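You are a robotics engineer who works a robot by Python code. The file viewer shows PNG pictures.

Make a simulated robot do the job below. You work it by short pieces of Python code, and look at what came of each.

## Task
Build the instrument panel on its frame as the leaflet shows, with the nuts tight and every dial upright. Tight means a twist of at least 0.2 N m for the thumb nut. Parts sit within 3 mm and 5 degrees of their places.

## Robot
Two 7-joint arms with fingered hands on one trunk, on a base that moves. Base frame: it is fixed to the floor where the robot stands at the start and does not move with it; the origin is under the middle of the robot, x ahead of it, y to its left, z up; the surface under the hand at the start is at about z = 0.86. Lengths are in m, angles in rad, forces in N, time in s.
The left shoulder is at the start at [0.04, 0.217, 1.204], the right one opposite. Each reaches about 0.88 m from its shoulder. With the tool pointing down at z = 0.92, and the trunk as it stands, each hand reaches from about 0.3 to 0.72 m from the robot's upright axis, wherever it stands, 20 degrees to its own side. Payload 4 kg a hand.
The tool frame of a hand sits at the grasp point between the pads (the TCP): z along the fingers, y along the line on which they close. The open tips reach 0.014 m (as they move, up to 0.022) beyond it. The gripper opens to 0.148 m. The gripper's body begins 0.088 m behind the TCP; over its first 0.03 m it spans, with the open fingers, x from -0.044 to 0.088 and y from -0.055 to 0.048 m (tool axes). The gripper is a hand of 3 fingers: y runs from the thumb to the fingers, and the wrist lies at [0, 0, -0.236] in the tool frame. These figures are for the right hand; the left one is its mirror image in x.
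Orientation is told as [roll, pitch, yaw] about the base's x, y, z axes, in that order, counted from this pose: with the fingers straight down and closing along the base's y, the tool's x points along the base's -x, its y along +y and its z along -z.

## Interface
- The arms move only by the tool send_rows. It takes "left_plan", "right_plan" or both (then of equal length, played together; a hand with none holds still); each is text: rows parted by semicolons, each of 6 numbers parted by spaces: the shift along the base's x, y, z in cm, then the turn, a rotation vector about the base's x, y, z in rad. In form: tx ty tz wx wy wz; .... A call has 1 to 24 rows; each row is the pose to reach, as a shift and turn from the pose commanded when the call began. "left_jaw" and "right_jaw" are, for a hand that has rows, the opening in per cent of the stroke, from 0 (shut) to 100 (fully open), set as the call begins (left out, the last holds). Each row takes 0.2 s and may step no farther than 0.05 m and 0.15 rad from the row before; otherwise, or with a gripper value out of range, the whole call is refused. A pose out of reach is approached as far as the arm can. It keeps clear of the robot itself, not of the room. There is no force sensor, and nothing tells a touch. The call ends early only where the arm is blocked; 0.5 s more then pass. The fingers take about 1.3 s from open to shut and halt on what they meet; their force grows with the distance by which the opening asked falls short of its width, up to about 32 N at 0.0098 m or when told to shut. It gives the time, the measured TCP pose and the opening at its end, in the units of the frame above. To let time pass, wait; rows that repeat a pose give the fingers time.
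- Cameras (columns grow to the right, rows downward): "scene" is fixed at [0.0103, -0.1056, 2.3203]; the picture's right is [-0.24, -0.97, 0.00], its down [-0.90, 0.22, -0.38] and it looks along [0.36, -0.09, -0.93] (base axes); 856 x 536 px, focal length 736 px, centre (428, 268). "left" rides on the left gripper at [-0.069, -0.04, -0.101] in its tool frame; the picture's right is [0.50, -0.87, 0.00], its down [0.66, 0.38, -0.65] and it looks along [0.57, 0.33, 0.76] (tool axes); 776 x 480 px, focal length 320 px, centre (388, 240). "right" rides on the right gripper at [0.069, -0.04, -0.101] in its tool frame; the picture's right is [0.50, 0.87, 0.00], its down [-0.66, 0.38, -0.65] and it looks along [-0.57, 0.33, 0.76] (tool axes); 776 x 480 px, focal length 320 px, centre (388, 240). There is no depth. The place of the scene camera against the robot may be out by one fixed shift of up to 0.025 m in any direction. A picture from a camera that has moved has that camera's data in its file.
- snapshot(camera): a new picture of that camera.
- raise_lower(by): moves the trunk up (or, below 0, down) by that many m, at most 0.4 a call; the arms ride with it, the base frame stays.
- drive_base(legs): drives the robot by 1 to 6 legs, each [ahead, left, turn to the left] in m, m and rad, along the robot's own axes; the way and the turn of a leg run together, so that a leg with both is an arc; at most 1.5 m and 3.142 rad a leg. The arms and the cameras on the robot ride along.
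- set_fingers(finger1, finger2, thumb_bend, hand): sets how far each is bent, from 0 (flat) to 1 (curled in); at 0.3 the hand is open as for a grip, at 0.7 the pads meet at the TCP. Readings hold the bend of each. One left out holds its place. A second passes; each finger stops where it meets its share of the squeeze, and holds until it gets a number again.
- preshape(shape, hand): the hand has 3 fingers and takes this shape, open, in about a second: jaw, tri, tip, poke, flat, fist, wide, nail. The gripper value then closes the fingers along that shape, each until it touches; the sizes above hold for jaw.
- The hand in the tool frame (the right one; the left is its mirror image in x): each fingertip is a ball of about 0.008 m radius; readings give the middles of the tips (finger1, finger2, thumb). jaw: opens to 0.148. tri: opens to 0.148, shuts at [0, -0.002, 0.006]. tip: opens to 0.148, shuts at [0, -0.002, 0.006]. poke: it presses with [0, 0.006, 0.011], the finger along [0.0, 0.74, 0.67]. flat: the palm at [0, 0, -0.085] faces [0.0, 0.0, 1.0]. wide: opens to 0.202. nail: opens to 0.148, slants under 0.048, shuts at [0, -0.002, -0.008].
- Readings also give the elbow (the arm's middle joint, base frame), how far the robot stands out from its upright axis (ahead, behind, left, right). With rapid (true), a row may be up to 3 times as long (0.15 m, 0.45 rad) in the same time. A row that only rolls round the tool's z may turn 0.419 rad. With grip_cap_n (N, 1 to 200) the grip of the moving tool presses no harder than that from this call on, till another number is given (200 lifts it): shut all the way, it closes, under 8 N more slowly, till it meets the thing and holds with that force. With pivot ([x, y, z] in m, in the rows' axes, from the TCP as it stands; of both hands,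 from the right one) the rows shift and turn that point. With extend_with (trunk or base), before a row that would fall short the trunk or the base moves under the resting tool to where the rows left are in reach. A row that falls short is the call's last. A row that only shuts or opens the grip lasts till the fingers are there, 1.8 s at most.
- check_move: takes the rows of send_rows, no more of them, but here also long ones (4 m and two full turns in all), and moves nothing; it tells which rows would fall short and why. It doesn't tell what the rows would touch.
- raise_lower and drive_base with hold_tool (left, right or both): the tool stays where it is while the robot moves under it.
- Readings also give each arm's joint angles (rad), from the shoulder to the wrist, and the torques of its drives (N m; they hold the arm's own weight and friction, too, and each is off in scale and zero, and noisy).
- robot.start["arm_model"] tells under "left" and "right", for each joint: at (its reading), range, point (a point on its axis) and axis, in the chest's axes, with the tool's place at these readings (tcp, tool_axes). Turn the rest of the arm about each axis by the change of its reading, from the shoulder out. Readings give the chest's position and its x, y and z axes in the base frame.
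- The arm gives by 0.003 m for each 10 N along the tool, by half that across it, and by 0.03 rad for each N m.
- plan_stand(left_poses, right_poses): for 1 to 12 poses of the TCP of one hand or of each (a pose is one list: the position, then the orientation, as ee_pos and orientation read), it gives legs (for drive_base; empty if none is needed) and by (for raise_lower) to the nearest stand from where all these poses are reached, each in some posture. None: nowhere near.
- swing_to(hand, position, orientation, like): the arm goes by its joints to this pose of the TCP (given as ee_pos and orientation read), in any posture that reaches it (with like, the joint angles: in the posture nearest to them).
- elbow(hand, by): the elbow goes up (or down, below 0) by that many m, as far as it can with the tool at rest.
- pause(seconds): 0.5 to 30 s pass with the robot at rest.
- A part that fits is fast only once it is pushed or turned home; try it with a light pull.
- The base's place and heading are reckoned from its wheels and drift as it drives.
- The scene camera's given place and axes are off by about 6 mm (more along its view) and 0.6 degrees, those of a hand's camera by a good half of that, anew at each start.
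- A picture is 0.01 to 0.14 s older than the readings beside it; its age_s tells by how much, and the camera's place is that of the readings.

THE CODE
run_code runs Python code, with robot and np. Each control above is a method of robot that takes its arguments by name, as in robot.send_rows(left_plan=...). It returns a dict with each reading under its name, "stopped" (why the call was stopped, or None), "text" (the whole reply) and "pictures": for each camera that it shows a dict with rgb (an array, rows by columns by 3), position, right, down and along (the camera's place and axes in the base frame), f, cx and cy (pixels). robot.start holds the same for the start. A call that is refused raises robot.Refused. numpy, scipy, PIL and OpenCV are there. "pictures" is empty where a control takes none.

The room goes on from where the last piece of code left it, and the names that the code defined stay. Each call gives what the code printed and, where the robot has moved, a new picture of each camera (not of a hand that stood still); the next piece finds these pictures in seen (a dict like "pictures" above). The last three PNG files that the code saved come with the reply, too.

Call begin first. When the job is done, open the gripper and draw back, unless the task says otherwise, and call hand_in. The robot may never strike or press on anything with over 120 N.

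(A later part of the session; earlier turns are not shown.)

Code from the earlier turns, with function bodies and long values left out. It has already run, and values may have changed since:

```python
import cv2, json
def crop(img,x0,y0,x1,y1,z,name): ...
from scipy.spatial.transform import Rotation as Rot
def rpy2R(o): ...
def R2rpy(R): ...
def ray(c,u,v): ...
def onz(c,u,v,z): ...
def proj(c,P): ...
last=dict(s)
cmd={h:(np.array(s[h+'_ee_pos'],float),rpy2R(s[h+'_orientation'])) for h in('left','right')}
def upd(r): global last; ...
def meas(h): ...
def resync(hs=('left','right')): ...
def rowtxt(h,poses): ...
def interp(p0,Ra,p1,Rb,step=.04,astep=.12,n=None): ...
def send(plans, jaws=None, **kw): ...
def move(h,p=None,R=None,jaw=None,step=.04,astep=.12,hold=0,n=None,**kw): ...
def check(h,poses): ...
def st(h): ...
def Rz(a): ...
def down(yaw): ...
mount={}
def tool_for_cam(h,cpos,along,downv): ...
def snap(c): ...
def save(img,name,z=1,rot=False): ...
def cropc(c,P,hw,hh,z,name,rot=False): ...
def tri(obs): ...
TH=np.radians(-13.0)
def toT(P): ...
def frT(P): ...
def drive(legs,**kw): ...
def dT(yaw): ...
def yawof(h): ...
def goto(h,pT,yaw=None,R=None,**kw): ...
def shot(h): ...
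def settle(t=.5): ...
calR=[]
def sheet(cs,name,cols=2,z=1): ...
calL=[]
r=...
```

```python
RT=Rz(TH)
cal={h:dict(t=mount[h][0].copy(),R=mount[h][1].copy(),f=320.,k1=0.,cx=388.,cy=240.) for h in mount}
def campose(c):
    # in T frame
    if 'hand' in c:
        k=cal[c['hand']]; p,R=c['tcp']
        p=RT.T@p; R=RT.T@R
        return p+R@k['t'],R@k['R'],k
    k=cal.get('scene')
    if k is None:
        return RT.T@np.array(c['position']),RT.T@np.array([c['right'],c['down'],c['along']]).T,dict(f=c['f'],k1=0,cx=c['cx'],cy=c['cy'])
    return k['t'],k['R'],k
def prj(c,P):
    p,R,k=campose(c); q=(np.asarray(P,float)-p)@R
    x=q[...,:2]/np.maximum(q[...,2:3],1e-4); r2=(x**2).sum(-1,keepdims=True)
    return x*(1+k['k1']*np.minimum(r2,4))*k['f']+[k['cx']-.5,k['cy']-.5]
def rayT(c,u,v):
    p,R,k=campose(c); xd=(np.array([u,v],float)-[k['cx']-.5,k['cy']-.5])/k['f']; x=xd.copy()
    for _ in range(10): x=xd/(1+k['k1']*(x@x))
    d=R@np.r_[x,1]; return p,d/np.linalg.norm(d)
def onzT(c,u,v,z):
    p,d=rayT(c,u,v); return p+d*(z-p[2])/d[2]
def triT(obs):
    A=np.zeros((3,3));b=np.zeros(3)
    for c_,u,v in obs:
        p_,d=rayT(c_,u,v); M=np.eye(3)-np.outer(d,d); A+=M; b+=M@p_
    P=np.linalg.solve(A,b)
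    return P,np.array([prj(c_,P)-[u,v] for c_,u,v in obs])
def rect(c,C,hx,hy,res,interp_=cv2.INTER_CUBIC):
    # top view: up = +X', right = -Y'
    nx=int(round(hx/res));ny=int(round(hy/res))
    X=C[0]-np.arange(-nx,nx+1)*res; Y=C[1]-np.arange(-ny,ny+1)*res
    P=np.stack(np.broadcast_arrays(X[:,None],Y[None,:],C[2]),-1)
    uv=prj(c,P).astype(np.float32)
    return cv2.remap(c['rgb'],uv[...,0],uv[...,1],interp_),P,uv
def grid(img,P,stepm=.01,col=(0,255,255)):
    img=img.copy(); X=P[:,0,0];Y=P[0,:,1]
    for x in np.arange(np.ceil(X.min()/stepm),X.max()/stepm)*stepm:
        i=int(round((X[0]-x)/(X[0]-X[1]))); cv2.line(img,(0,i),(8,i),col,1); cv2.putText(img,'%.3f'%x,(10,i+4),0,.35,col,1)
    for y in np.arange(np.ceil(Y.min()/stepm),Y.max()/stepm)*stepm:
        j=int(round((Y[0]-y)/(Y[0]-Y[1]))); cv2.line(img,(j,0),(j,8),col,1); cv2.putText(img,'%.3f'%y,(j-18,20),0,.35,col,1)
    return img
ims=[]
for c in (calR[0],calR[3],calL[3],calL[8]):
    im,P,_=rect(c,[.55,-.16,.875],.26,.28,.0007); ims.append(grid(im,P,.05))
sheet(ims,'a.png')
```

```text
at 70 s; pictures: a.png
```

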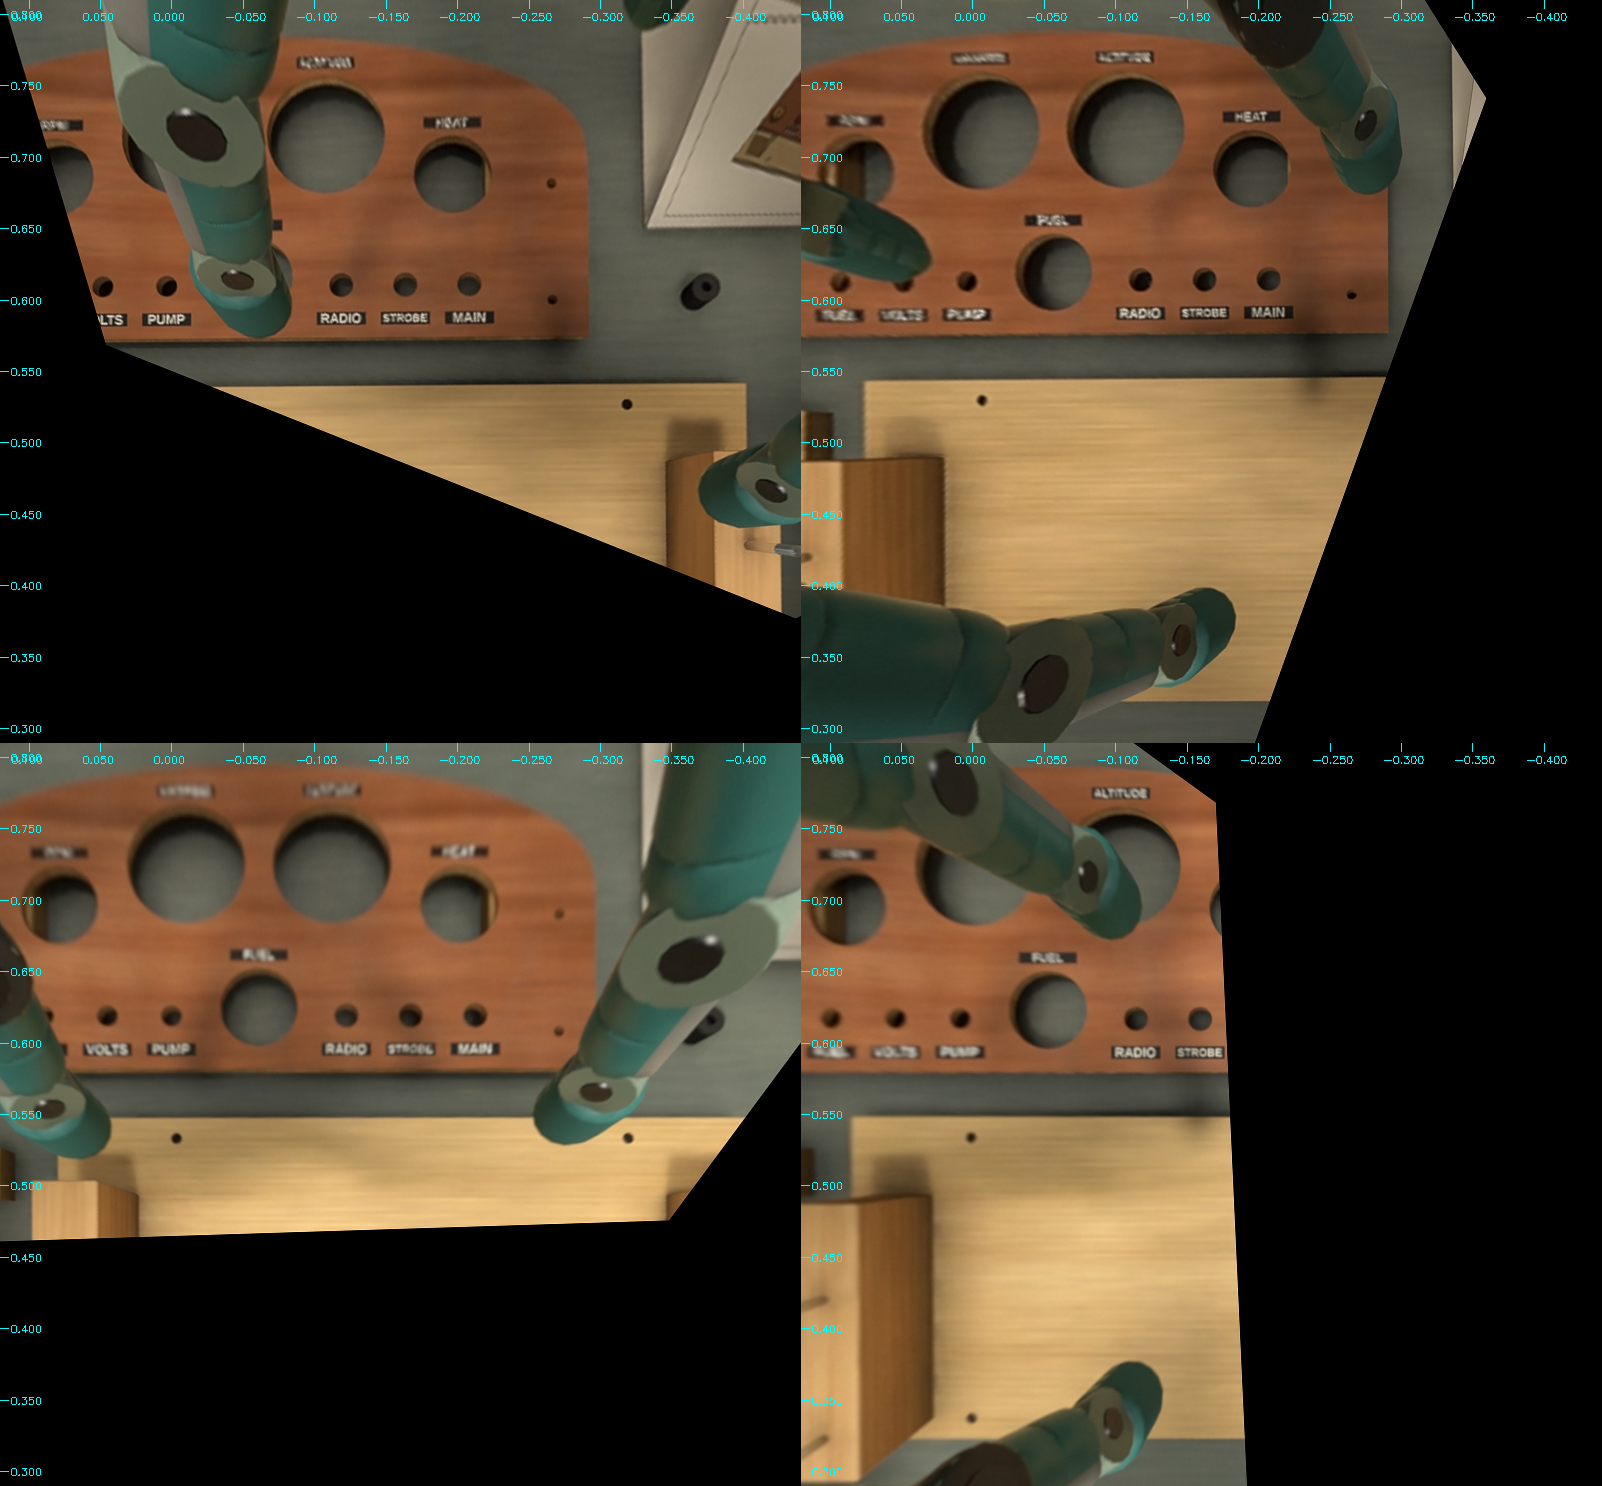

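```python
from scipy import ndimage as ndi
from scipy.optimize import least_squares
F={'sBL':([.530,-.004,.872],'s'),'sBR':([.530,-.319,.872],'s'),'sFL':([.337,-.002,.872],'s'),'sFR':([.337,-.318,.872],'s'),
'MAIN':([.590,-.208,.877],'l'),'STR':([.590,-.163,.877],'l'),'RAD':([.590,-.118,.877],'l'),'PUMP':([.590,.004,.877],'l'),'VOL':([.590,.049,.877],'l'),'FU':([.590,.094,.877],'l'),
'FUEL':([.656,-.057,.877],'L'),'HEAT':([.727,-.197,.877],'L'),'RPM':([.726,.08,.877],'L'),'ALT':([.77,-.108,.877],'L'),'AIR':([.77,-.007,.877],'L')}
F={k:[np.array(v[0]),v[1]] for k,v in F.items()}
def detect(c,P,kind,tol=.012):
    uv=prj(c,P); pc,Rc,_=campose(c)
    if ((P-pc)@Rc)[2]<.03 or not(4<uv[0]<c['rgb'].shape[1]-4 and 4<uv[1]<c['rgb'].shape[0]-4): return None
    res=.00025
    im,G,UV=rect(c,P,.02,.02 if kind=='s' else .035,res); f=im.astype(float)
    valid=(UV[...,0]>1)&(UV[...,0]<c['rgb'].shape[1]-2)&(UV[...,1]>1)&(UV[...,1]<c['rgb'].shape[0]-2)
    if kind=='s':
        v=f[...,0]; bg=np.percentile(v[valid],70); m=v<bg*.72; area=(.003**2*np.pi)
        if bg<120: return None
    else:
        v=(f[...,0]-f[...,1]); bg=np.percentile(v[valid],70); m=v<bg*.55; area=.008*(.034 if kind=='l' else .04)
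        if bg<30: return None
    m|=~valid
    m=ndi.binary_fill_holes(m); lab,n=ndi.label(m); best=None
    for i in range(1,n+1):
        mm=lab==i
        if mm[0].any() or mm[-1].any() or mm[:,0].any() or mm[:,-1].any() or (mm&~valid).any(): continue
        a=mm.sum()*res*res
        if not .6*area<a<1.6*area: continue
        pts=G[mm]; Q=pts.mean(0)
        if kind!='s':
            sd=pts.std(0)
            if sd[1]<2.5*sd[0]: continue
        d=np.linalg.norm(Q-P)
        if d<tol and (best is None or d<best[0]): best=(d,Q)
    return None if best is None else prj(c,best[1])
def collect(cs,tol=.012):
    return [(i,k,uv) for i,c in enumerate(cs) for k,(P,kind) in F.items() for uv in [detect(c,P,kind,tol)] if uv is not None]
CS=calR+calL
ob=collect(CS); print(len(ob),[sum(o[0]==i for o in ob) for i in range(len(CS))])
def BA(CS,ob,sp=.0004,sr=.0015,fitk=True,verbose=True):
    keys=list(F); base={h:dict(cal[h]) for h in('left','right')}; F0={k:F[k][0].copy() for k in keys}; T0=[c['tcp'] for c in CS]
    def unpack(x):
        for j,h in enumerate(('left','right')):
            y=x[8*j:8*j+8]; cal[h]=dict(base[h]); cal[h]['t']=base[h]['t']+y[:3]; cal[h]['R']=Rot.from_rotvec(y[3:6]).as_matrix()@base[h]['R']; cal[h]['f']=base[h]['f']+y[6]*100; cal[h]['k1']=base[h]['k1']+y[7]
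        Ps={k:F0[k]+x[16+3*j:19+3*j] for j,k in enumerate(keys)}
        o=16+3*len(keys); d=x[o:].reshape(-1,6)
        cs=[dict(hand=c['hand'],tcp=(T0[i][0]+d[i,:3],Rot.from_rotvec(d[i,3:]).as_matrix()@T0[i][1])) for i,c in enumerate(CS)]
        return Ps,cs,d
    def fun(x):
        Ps,cs,d=unpack(x)
        r=np.concatenate([(prj(cs[i],Ps[k])-uv)/.3 for i,k,uv in ob])
        w=1 if fitk else 1e4
        return np.r_[r,(d[:,:3]/sp).ravel(),(d[:,3:]/sr).ravel(),[(cal[h]['f']-320)/3*w for h in base],[cal[h]['k1']/.05*w for h in base],x[16:16+3*len(keys)]/.05]
    sol=least_squares(fun,np.zeros(16+3*len(keys)+6*len(CS)),loss='soft_l1',f_scale=2,x_scale=.001)
    Ps,cs,d=unpack(sol.x)
    for k in keys: F[k][0]=Ps[k]
    r=sol.fun[:2*len(ob)]*.3
    if verbose:
        print('rms px',r.std(),'max',np.abs(r).max()); print('pose corr rms mm',d[:,:3].std(0)*1e3,'mrad',d[:,3:].std(0)*1e3)
        cov=np.linalg.inv(sol.jac.T@sol.jac); sd=np.sqrt(np.diag(cov))
        for j,h in enumerate(('left','right')): print(h,cal[h]['t'],(cal[h]['t']-mount[h][0])*1e3,Rot.from_matrix(cal[h]['R']@mount[h][1].T).as_rotvec(),cal[h]['f'],cal[h]['k1'],'sd',sd[8*j:8*j+8])
    return d,r
d,r_=BA(CS,ob)
ob=collect(CS,.005); print(len(ob)); d,r_=BA(CS,ob)
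for k in F: print(k,F[k][0])
```

```text
107 [6, 7, 9, 12, 8, 4, 1, 1, 6, 4, 8, 10, 9, 3, 4, 5, 10]
rms px 0.18584945127686367 max 1.0032193243706047
pose corr rms mm [0.415  0.337  0.2563] mrad [0.4958 0.7884 0.6005]
left [-0.0703 -0.0432 -0.0968] [-1.7621 -4.011   3.649 ] [ 0.0045 -0.0002 -0.0018] 320.3059356897671 0.0016630937068900546 sd [0.0006 0.0005 0.0125 0.0011 0.0013 0.0031 0.0093 0.0018]
right [ 0.0669 -0.0358 -0.0948] [-1.1313  3.1527  5.7835] [-0.0035 -0.0022  0.0045] 318.56135647935236 -0.0013335293483141123 sd [0.0006 0.0005 0.0125 0.0012 0.0015 0.0031 0.0097 0.0016]
107
rms px 0.18260330617260606 max 0.964367135204725
pose corr rms mm [0.4084 0.3292 0.2627] mrad [0.5169 0.7302 0.6471]
left [-0.0701 -0.0431 -0.0942] [-1.5591 -3.8927  6.2757] [ 0.0046 -0.0001 -0.0017] 319.6674077375039 0.001247603884247282 sd [0.0006 0.0005 0.0125 0.001  0.0012 0.0031 0.0095 0.0018]
right [ 0.067  -0.0359 -0.0925] [-0.9557  3.1237  8.1093] [-0.0037 -0.003   0.0047] 318.52151405947194 -0.0016023120971538057 sd [0.0006 0.0005 0.0125 0.0012 0.0015 0.0031 0.0099 0.0016]
sBL [0.5297 0.002  0.8638]
sBR [ 0.5305 -0.3188  0.8645]
sFL [0.3287 0.0018 0.8635]
sFR [ 0.3278 -0.3215  0.8623]
MAIN [ 0.5884 -0.2067  0.8734]
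STR [ 0.5884 -0.1625  0.8734]
RAD [ 0.5882 -0.1187  0.8736]
PUMP [0.588  0.0016 0.8735]
VOL [0.5878 0.0457 0.8736]
FU [0.5878 0.0902 0.8735]
FUEL [ 0.6528 -0.0582  0.8734]
HEAT [ 0.7231 -0.1955  0.8736]
RPM [0.723  0.0799 0.8733]
ALT [ 0.7655 -0.108   0.8731]
AIR [ 0.7645 -0.0086  0.8737]
at 70 s; pictures: none, as the robot has not moved
```

```python
def tiltT(yaw,rx,ry): return RT@Rot.from_rotvec([rx,ry,0]).as_matrix()@down(yaw)
goto('left',[.53,-.1,1.03],.5); goto('left',[.53,-.1,1.03],2.0)
for pT,yaw,rx,ry in [([.58,-.08,.99],2.0,-.45,0),([.58,-.06,.99],2.2,.4,0),([.55,-.08,1.0],3.2,0,.4),([.62,-.08,.99],3.2,0,-.45),([.68,-.08,.99],1.5,0,-.5)]:
    r=goto('left',pT,R=tiltT(yaw,rx,ry)); settle(); st('left'); calL.append(shot('left'))
goto('left',[.45,.25,1.12],1.5)
for pT,yaw,rx,ry in [([.58,-.16,.99],.8,.45,0),([.58,-.14,.99],.6,-.35,0),([.55,-.14,1.0],-.3,0,.4),([.62,-.14,.99],-.3,0,-.45),([.68,-.14,.99],1.5,0,-.5)]:
    r=goto('right',pT,R=tiltT(yaw,rx,ry)); settle(); st('right'); calR.append(shot('right'))
goto('right',[.5,-.3,1.08],.5)
CS=calR+calL
for h in('left','right'): cal[h]['f']=320.; cal[h]['k1']=0.
ob=collect(CS,.008); print(len(ob),[sum(o[0]==i for o in ob) for i in range(len(CS))]); d,r_=BA(CS,ob,fitk=False)
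ob=collect(CS,.004); d,r_=BA(CS,ob,fitk=False)
for k in F: print(k,F[k][0])
```

```text
left pos [ 0.5478 -0.2069  0.9889] rpy [0.197 0.413 1.811] err mm [ 0.7  1.5 -1.1] rot [-0.006 -0.003 -0.003] w 0.148 
   q [1.484, 0.531, -1.431, 1.363, -1.817, 1.564, 0.763] elb [0.4024, 0.1218, 1.185] tq [19.92, 1.48, 5.73, 2.5, 0.12, 0.26, 0.04]
left pos [ 0.551  -0.1886  0.9876] rpy [-0.244 -0.322  2.011] err mm [-0.6  0.3 -2.4] rot [ 0.002  0.001 -0.002] w 0.148 
   q [1.763, 0.098, -1.967, 1.147, -2.131, 2.021, 0.944] elb [0.3988, -0.033, 1.268] tq [20.58, 1.47, 4.03, -0.52, -0.25, 0.4, 0.06]
left pos [ 0.518  -0.2011  0.9968] rpy [-0.022 -0.4    2.974] err mm [ 0.1  0.6 -3.2] rot [-0.002  0.001 -0.003] w 0.148 
   q [1.634, 0.147, -1.703, 0.831, -2.033, 2.307, 1.487] elb [0.4065, -0.0202, 1.2287] tq [21.98, 1.39, 3.56, 1.24, 0.12, 0.68, -0.01]
left pos [ 0.5859 -0.2176  0.9904] rpy [0.026 0.448 2.981] err mm [-0.2 -0.2  0.4] rot [0.002 0.001 0.002] w 0.148 
   q [1.545, 0.41, -1.557, 1.604, -2.538, 1.7, 2.339] elb [0.4091, 0.0792, 1.203] tq [20.23, 0.45, 5.77, 1.83, -0.37, 0.19, -0.02]
left pos [ 0.645  -0.2301  0.9884] rpy [-0.501 -0.033  1.28 ] err mm [ 0.4  0.8 -1.6] rot [-0.001 -0.002 -0.002] w 0.148 
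   q [1.695, 0.321, -1.84, 1.358, -2.246, 1.328, 0.712] elb [0.4139, 0.0452, 1.2495] tq [20.86, 1.78, 5.14, 1.16, -0.51, 0.08, 0.05]
right pos [ 0.5291 -0.2833  0.9908] rpy [ 0.327 -0.319  0.522] err mm [-0.   3.1  0.8] rot [ 0.003 -0.     0.002] w 0.1479 
   q [1.484, 0.321, -1.415, 1.285, -1.876, 1.546, 1.241] elb [0.2707, -0.547, 1.1805] tq [16.37, 0.15, 7.14, 1.39, 0.26, -0.29, 0.08]
right pos [ 0.5329 -0.2651  0.9904] rpy [-0.294  0.191  0.347] err mm [-0.7  1.8  0.4] rot [ 0.    -0.004  0.003] w 0.1479 
   q [1.714, -0.274, -1.969, 0.679, -2.063, 2.066, 1.164] elb [0.3093, -0.3331, 1.2453] tq [16.35, 1.19, 3.85, -1.06, -0.09, -0.13, 0.05]
right pos [ 0.5231 -0.2635  0.9929] rpy [-0.215  0.239  0.03 ] err mm [18.7 -3.4 -7.1] rot [-0.122 -0.117  0.607] w 0.1479 
   q [1.642, -0.412, -2.053, 0.206, -2.028, 2.3, 1.025] elb [0.2994, -0.2913, 1.2158] tq [16.45, 0.78, 1.45, -1.3, -0.02, -0.12, 0.06]
right pos [ 0.5888 -0.2801  0.9819] rpy [-0.443 -0.585  0.079] err mm [16.2 -4.2 -8.1] rot [-0.534 -0.026  0.338] w 0.1479 
   q [1.709, -0.068, -1.95, 1.318, -2.567, 1.698, 2.386] elb [0.3108, -0.4109, 1.2467] tq [15.85, 0.55, 6.04, -0.7, -0.36, -0.23, 0.02]
right pos [ 0.6503 -0.2935  0.9851] rpy [-0.753  0.085  1.842] err mm [19.2 -4.1 -4.9] rot [-0.122 -0.256  0.563] w 0.1479 
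   q [1.81, 0.134, -2.18, 1.344, -2.159, 0.686, 0.904] elb [0.2916, -0.4853, 1.2759] tq [16.27, 0.78, 6.0, -1.35, -0.25, -0.36, 0.09]
172 [6, 7, 9, 12, 8, 3, 0, 1, 8, 10, 9, 5, 5, 7, 4, 8, 11, 9, 3, 4, 5, 10, 5, 5, 6, 6, 6]
rms px 0.17720122812598857 max 0.936371736963963
pose corr rms mm [0.3994 0.3736 0.3568] mrad [0.7712 0.7357 0.7697]
left [-0.0706 -0.0429 -0.1016] [-2.0544 -3.7486 -1.1002] [ 0.0046  0.001  -0.0047] 319.99999995959826 1.946174977982472e-08 sd [0.0003 0.0003 0.0004 0.0008 0.0009 0.0012 0.     0.    ]
right [ 0.0673 -0.0363 -0.1007] [-0.7121  2.7503 -0.1059] [-0.0038 -0.0032  0.0022] 319.99999982822527 -1.5186247559605913e-08 sd [0.0003 0.0003 0.0004 0.0009 0.0009 0.0012 0.     0.    ]
rms px 0.18086310587580987 max 0.9769844065673396
pose corr rms mm [0.3931 0.3966 0.4021] mrad [0.7974 0.7169 0.8153]
left [-0.0706 -0.043  -0.1016] [-2.0598 -3.782  -1.16  ] [ 0.0047  0.0008 -0.0045] 320.00000000078785 6.678416983945843e-09 sd [0.0003 0.0003 0.0004 0.0008 0.0008 0.0012 0.     0.    ]
right [ 0.0674 -0.0363 -0.1007] [-0.6477  2.6763 -0.0427] [-0.004  -0.0032  0.0025] 319.99999981521313 -2.1276365714986796e-08 sd [0.0003 0.0003 0.0004 0.0009 0.0009 0.0012 0.     0.    ]
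sBL [0.5296 0.0007 0.8727]
sBR [ 0.531  -0.319   0.8722]
sFL [0.3289 0.0008 0.8716]
sFR [ 0.331  -0.3197  0.8723]
MAIN [ 0.5885 -0.2065  0.8814]
STR [ 0.5884 -0.1625  0.8813]
RAD [ 0.5881 -0.1186  0.8814]
PUMP [0.5875 0.0012 0.8815]
VOL [0.5873 0.0453 0.8815]
FU [0.5871 0.0896 0.8814]
FUEL [ 0.6523 -0.0583  0.8815]
HEAT [ 0.7229 -0.1949  0.8815]
RPM [0.7217 0.0792 0.8815]
ALT [ 0.7647 -0.1078  0.8813]
AIR [ 0.7638 -0.0082  0.8818]
at 114 s; pictures: scene, right, left
```

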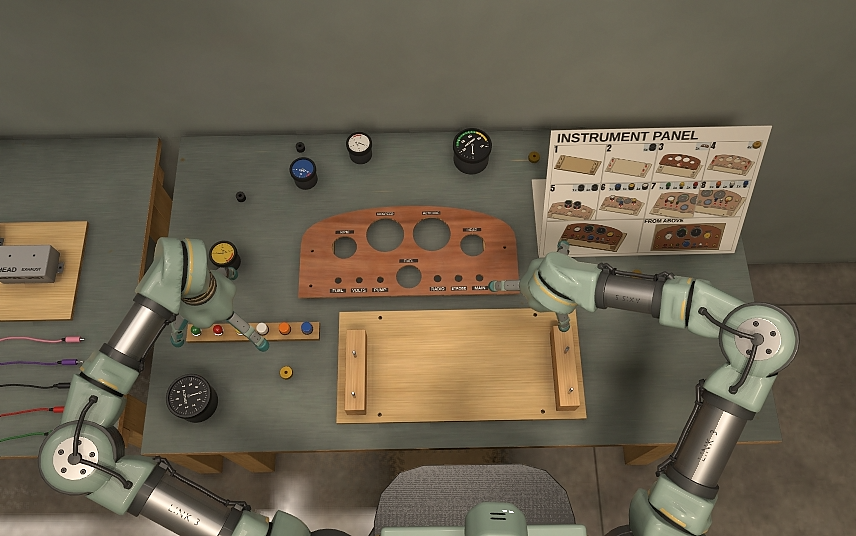

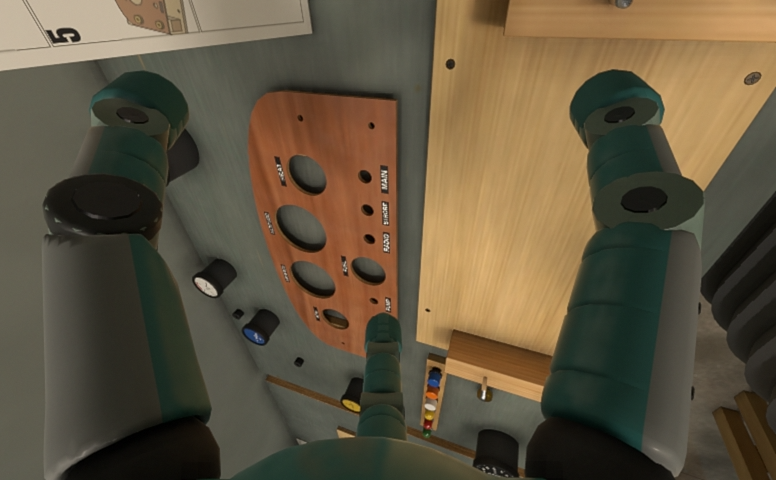

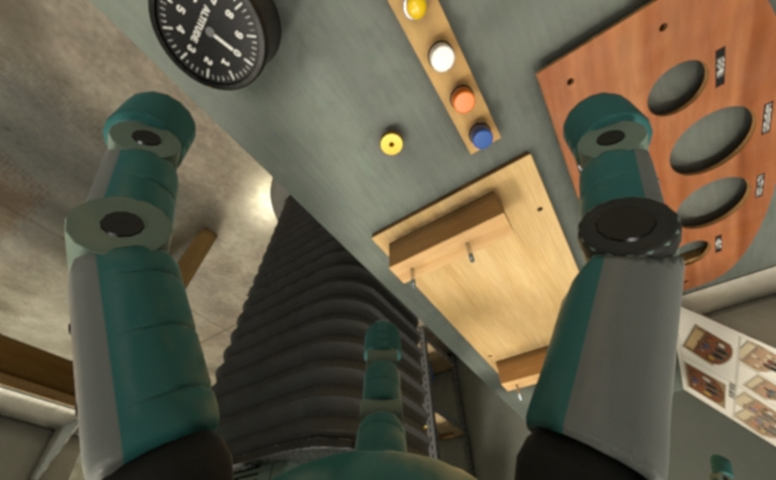

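```python
print(r['text'][:300])
resync()
class Short(Exception): pass
def send(plans,jaws=None,tol=.008,atol=.06,**kw):
    n=len(next(iter(plans.values()))); r=None
    for i in range(0,n,24):
        a=dict(kw)
        for h,ps in plans.items():
            a[h+'_plan']=rowtxt(h,ps[i:i+24])
            if jaws and jaws.get(h) is not None and i==0: a[h+'_jaw']=float(jaws[h])
        r=upd(robot.send_rows(**a))
        bad=bool(r.get('stopped'))
        head=r['text'].split('clock:')[0].strip()
        if head: print('MSG:',head)
        for h,ps in plans.items():
            cmd[h]=(ps[i:i+24][-1][0].copy(),ps[i:i+24][-1][1].copy())
            p,R=meas(h)
            if np.linalg.norm(p-cmd[h][0])>tol or Rot.from_matrix(R@cmd[h][1].T).magnitude()>atol: bad=True; st(h)
        if bad or 'short' in head:
            print(r['text'][:300]); resync(list(plans)); raise Short()
    return r
def mT(h):
    p,R=meas(h); return RT.T@p,RT.T@R
def cT(h): return RT.T@cmd[h][0]
def st(h,tq=False):
    p,R=meas(h); pc,Rc=cmd[h]
    print(h,'T',toT(p),'yaw %.3f'%(last[h+'_orientation'][2]-TH),'err mm',np.round(toT(p-pc)*1e3,1),'mrad',np.round(toT(Rot.from_matrix(R@Rc.T).as_rotvec())*1e3),'w',last[h+'_width'],'q',last[h+'_joint angles'],*(['tq',last[h+'_joint torques']] if tq else []))
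V=[]
for pT,yaw in [([.43,-.33,1.0],3.0),([.40,-.36,.975],2.4),([.41,-.37,.975],1.2),([.40,-.37,.975],0.),([.41,-.37,.975],-.9)]:
    goto('right',pT,yaw); settle(); st('right'); V.append(shot('right'))
sheet(V[1:],'a.png')
```

```text
clock: 110.8
left_ee_pos: [0.4946, 0.1457, 1.117]
left_orientation: [-0.002, 0.007, 1.274]
left_width: 0.148
left_shape: jaw
left_bend: [0.3, 0.3, 0.3]
left_fingertips: [[-0.0707, 0.0407, 0.0066], [0.0707, 0.0408, 0.006], [-0.0005, -0.0822, 0.0057]]
left_joint angles: [2.302, 1.091, -2.119, 1.677, -
right T [ 0.4305 -0.3318  0.999 ] yaw 3.001 err mm [ 0.5 -1.8 -1. ] mrad [1. 1. 1.] w 0.1479 q [2.128, 0.564, -2.239, 2.035, -1.623, 1.265, -0.545]
right T [ 0.4002 -0.3601  0.9734] yaw 2.402 err mm [ 0.2 -0.1 -1.6] mrad [-2.  3.  2.] w 0.1479 q [2.072, 0.682, -2.225, 2.166, -1.773, 1.299, 0.124]
right T [ 0.4109 -0.3692  0.9712] yaw 1.200 err mm [ 0.9  0.8 -3.8] mrad [-1.  6. -0.] w 0.1479 q [2.009, 0.731, -2.145, 2.126, -1.819, 1.395, 1.241]
right T [ 0.3997 -0.3709  0.9737] yaw 0.004 err mm [-0.3 -0.9 -1.3] mrad [0. 0. 4.] w 0.1479 q [1.946, 0.773, -2.054, 2.168, -1.894, 1.477, 2.452]
right T [ 0.4093 -0.3692  0.9736] yaw -0.896 err mm [-0.7  0.8 -1.4] mrad [-1. -1.  4.] w 0.1479 q [1.407, 0.808, -1.335, 2.131, -2.353, 2.149, 3.025]
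at 130 s; pictures: scene, right, a.png
```

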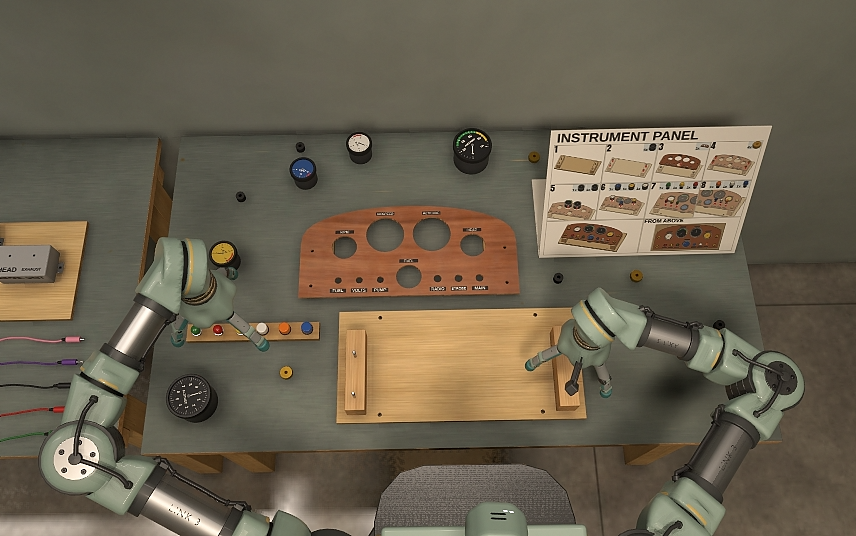

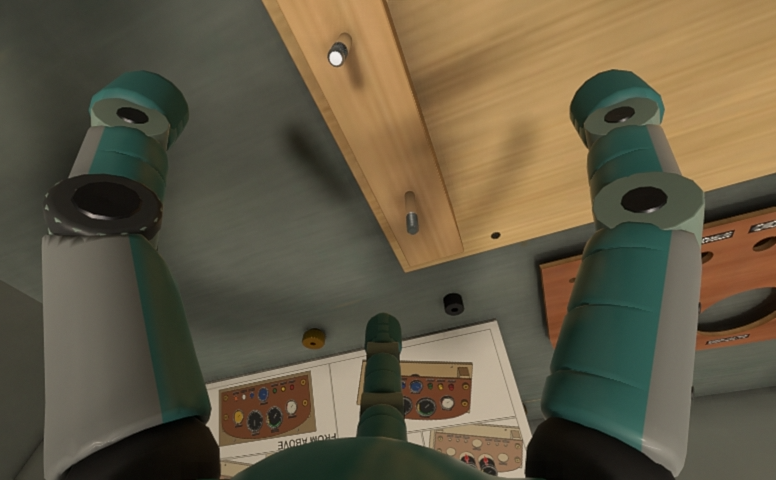

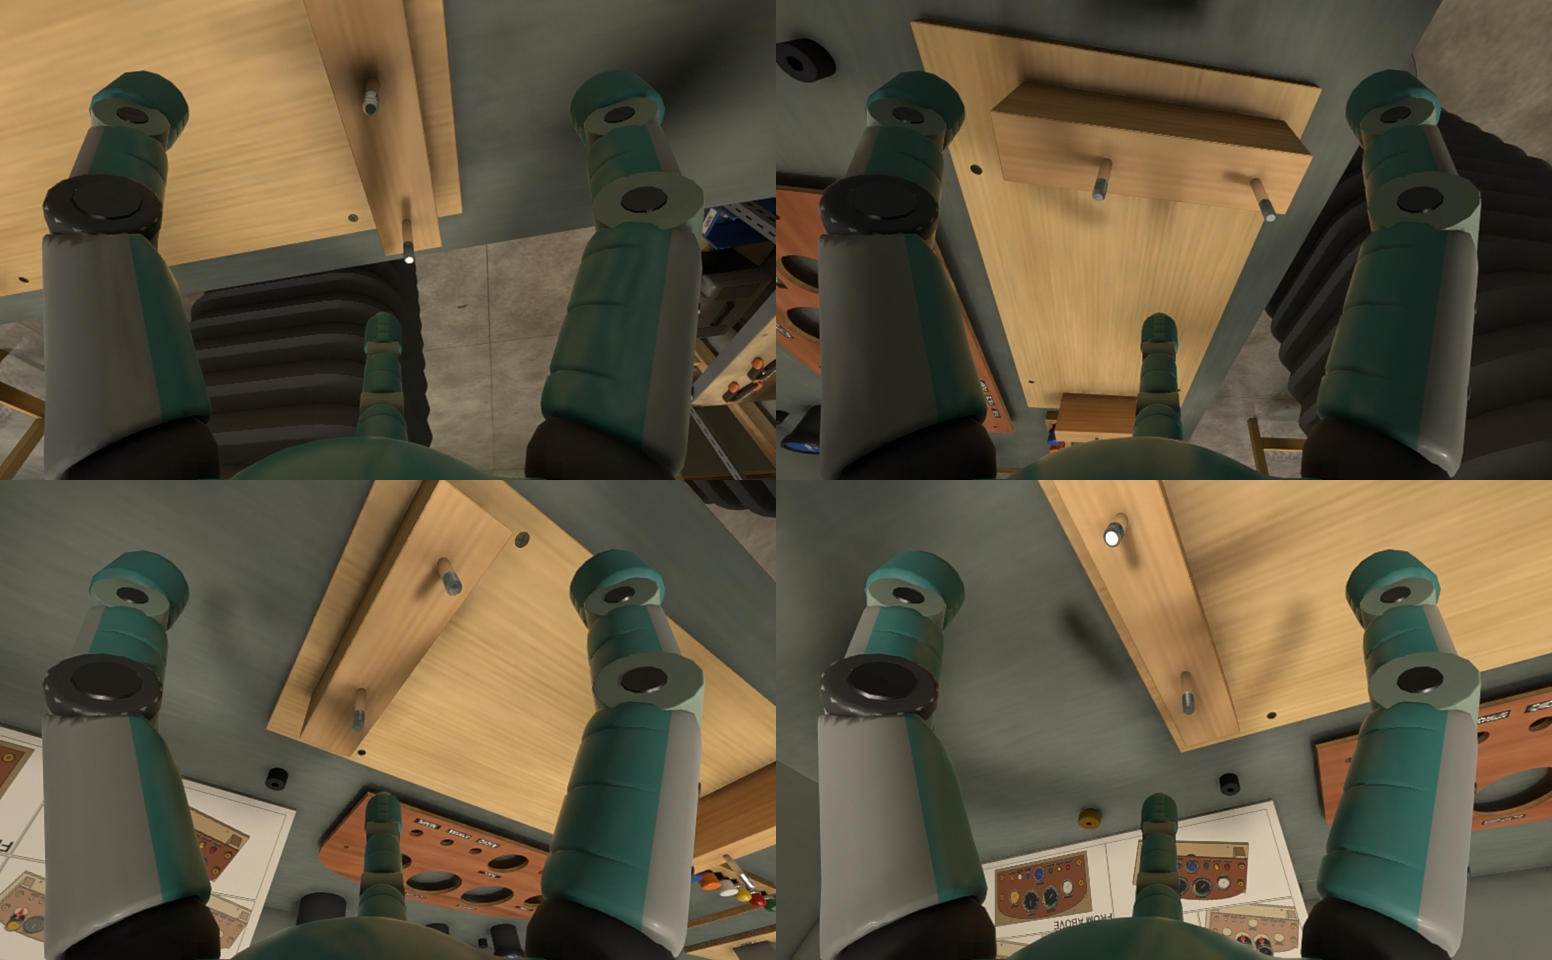

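```python
def circ(C,r,n=48):
    a=np.linspace(0,2*np.pi,n,endpoint=False); return np.asarray(C,float)+np.c_[np.cos(a)*r,np.sin(a)*r,0*a]
def zoom(c,P,hw=30,z=8,over=(),gain=1.,uv=None,hh=None):
    hh=hh or hw
    u,v=prj(c,P) if uv is None else uv; x0=int(round(u))-hw;y0=int(round(v))-hh
    M=np.array([[1/z,0,x0-.5+.5/z],[0,1/z,y0-.5+.5/z]])
    im=cv2.warpAffine(c['rgb'],M,(2*hw*z,2*hh*z),flags=cv2.INTER_CUBIC|cv2.WARP_INVERSE_MAP)
    if gain!=1: im=(255*(im/255.)**(1/gain)).astype(np.uint8)
    for pts in over:
        q=(prj(c,np.atleast_2d(pts))-[x0-.5,y0-.5])*z-.5
        for a in q:
            if np.abs(a).max()<1e4: cv2.circle(im,(int(a[0]*16),int(a[1]*16)),16,(0,255,255),-1,cv2.LINE_AA,4)
    tk=10 if hw<=60 else 20
    for x in range((x0//tk+1)*tk,x0+2*hw,tk):
        j=int((x-x0+.5)*z); cv2.line(im,(j,0),(j,6),(255,255,0),1); cv2.putText(im,str(x),(j-12,17),0,.35,(255,255,0),1)
    for y in range((y0//tk+1)*tk,y0+2*hh,tk):
        j=int((y-y0+.5)*z); cv2.line(im,(0,j),(6,j),(255,255,0),1); cv2.putText(im,str(y),(8,j+4),0,.35,(255,255,0),1)
    return im
SF,e=triT([(V[1],408.5,259),(V[2],494.5,217),(V[3],453,109),(V[4],335,58)]); print(SF,e)
SB,e=triT([(V[1],370,108),(V[2],322,196),(V[3],358,246),(V[4],412,230)]); print(SB,e)
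print(triT([(V[2],535,156),(V[1],441,247)])); print(triT([(V[2],216,112),(V[3],302,252)]))
print(triT([(V[1],461,213),(V[2],545,88)]),triT([(V[2],136,20),(V[3],267,249),(V[4],406,272)]))
sheet([zoom(c,P+[0,0,-.012],30,6,[circ(P,.003,12),circ([P[0],P[1],.912],.003,12)]) for P in (SF,SB) for c in V[1:]],'a.png',4)
```

```text
[ 0.3559 -0.3644  0.9524] [[-0.1671 -0.8689]
 [ 2.1726 -0.8778]
 [ 1.4734  1.257 ]
 [ 0.4109  1.4588]]
[ 0.436  -0.3641  0.9523] [[ 0.0421 -1.0907]
 [ 1.2653 -0.6681]
 [ 0.4195  1.4552]
 [-0.3837 -0.3746]]
(array([ 0.3349, -0.3835,  0.9246]), array([[ 0.9903,  1.412 ],
       [ 0.5012, -1.287 ]]))
(array([ 0.4912, -0.381 ,  0.9159]), array([[ 1.4882, -3.1175],
       [ 1.1768,  2.0742]]))
(array([ 0.3193, -0.4039,  0.8741]), array([[ 0.4432, -0.9561],
       [ 0.7656,  1.1195]])) (array([ 0.5459, -0.4024,  0.8707]), array([[-2.3089,  1.1454],
       [ 0.3874, -0.1906],
       [-1.1496, -0.6614]]))
at 130 s; pictures: a.png
```

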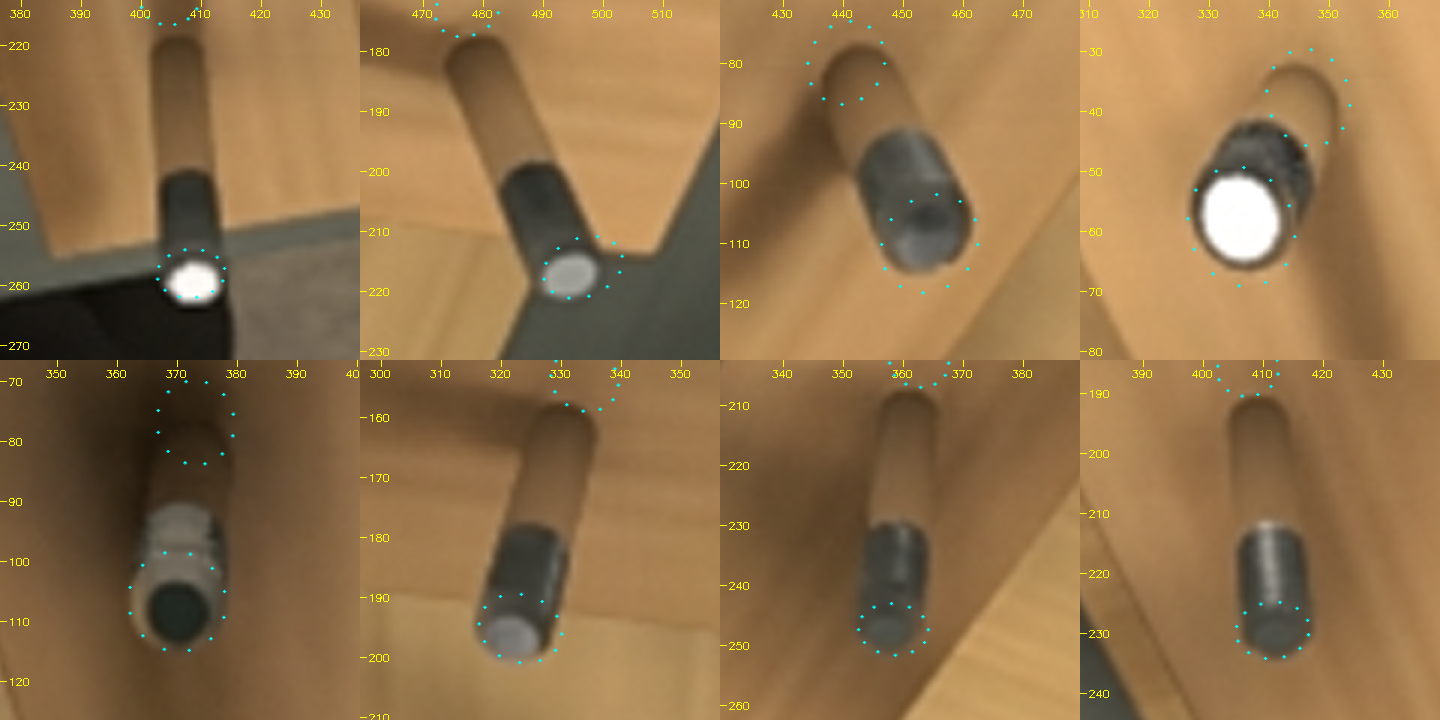

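```python
goto('right',[.43,-.36,1.03],0); goto('right',[.45,-.15,1.03],0.)
def camT(h,cp,tg,up=(0,0,1)):
    p,R=tool_for_cam(h,frT(cp),frT(np.array(tg)-cp),frT(up)); return p,R
p,R=camT('left',[.45,.12,1.08],[.45,-.15,1.03]); print(toT(p),R2rpy(R)); print(check('left',[(p,R)]))
move('left',p,R); st('left')
def jaw(h,pc,**kw): return move(h,jaw=pc,**kw)
G=[]
for shape in('jaw','nail'):
    upd(robot.preshape(shape=shape,hand='right'))
    for pc in (30,20,12,0):
        jaw('right',pc); settle(); print(shape,pc,last['right_width'],last['right_bend'],last['right_fingertips'])
        if pc in(30,12): G.append((shot('right'),shot('left')))
sheet([g[0] for g in G],'a.png'); sheet([zoom(g[1],mT('right')[0]+[0,0,.04],100,4) for g in G],'b.png')
```

```text
[ 0.4504 -0.0044  1.0511] [0.3819 0.573  1.9818]
every row is in reach
left fingertips at the last pose, as now bent (base frame): [[0.375, -0.064, 1.023], [0.422, -0.174, 1.099], [0.513, -0.097, 1.022]]
left T [ 0.4505 -0.004   1.0523] yaw 2.212 err mm [0.2 0.5 1.2] mrad [-5.  3. -0.] w 0.148 q [1.74, 1.014, -1.693, 1.932, -1.36, 1.222, 0.972]
jaw 30 0.0442 [0.58, 0.59, 0.58] [[0.0256, 0.0146, 0.0063], [-0.026, 0.0154, 0.0057], [0.0001, -0.0303, 0.0069]]
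jaw 20 0.0301 [0.62, 0.62, 0.62] [[0.0205, 0.0108, 0.0052], [-0.0202, 0.011, 0.0048], [0.0006, -0.0225, 0.0055]]
jaw 12 0.0175 [0.65, 0.65, 0.65] [[0.0136, 0.0081, 0.0051], [-0.0131, 0.008, 0.0055], [-0.0001, -0.0169, 0.0059]]
jaw 0 0.0 [0.71, 0.71, 0.7] [[0.0049, 0.0036, 0.0062], [-0.0048, 0.0026, 0.0055], [-0.0004, -0.0061, 0.0054]]
nail 30 0.0426 [0.62, 0.62, 0.51] [[0.0259, 0.0152, -0.0077], [-0.0259, 0.0154, -0.0084], [0.0003, -0.0298, -0.0088]]
nail 20 0.029 [0.67, 0.67, 0.55] [[0.0193, 0.0104, -0.0075], [-0.0199, 0.0108, -0.0079], [-0.0007, -0.0219, -0.0084]]
nail 12 0.0175 [0.71, 0.71, 0.58] [[0.0144, 0.0076, -0.0082], [-0.0143, 0.0077, -0.0081], [0.0003, -0.0176, -0.0087]]
nail 0 0.0 [0.75, 0.75, 0.83] [[0.005, 0.0046, -0.0089], [-0.0054, 0.0045, -0.0081], [0.0004, -0.0048, -0.0076]]
at 155 s; pictures: scene, right, left, a.png, b.png
```

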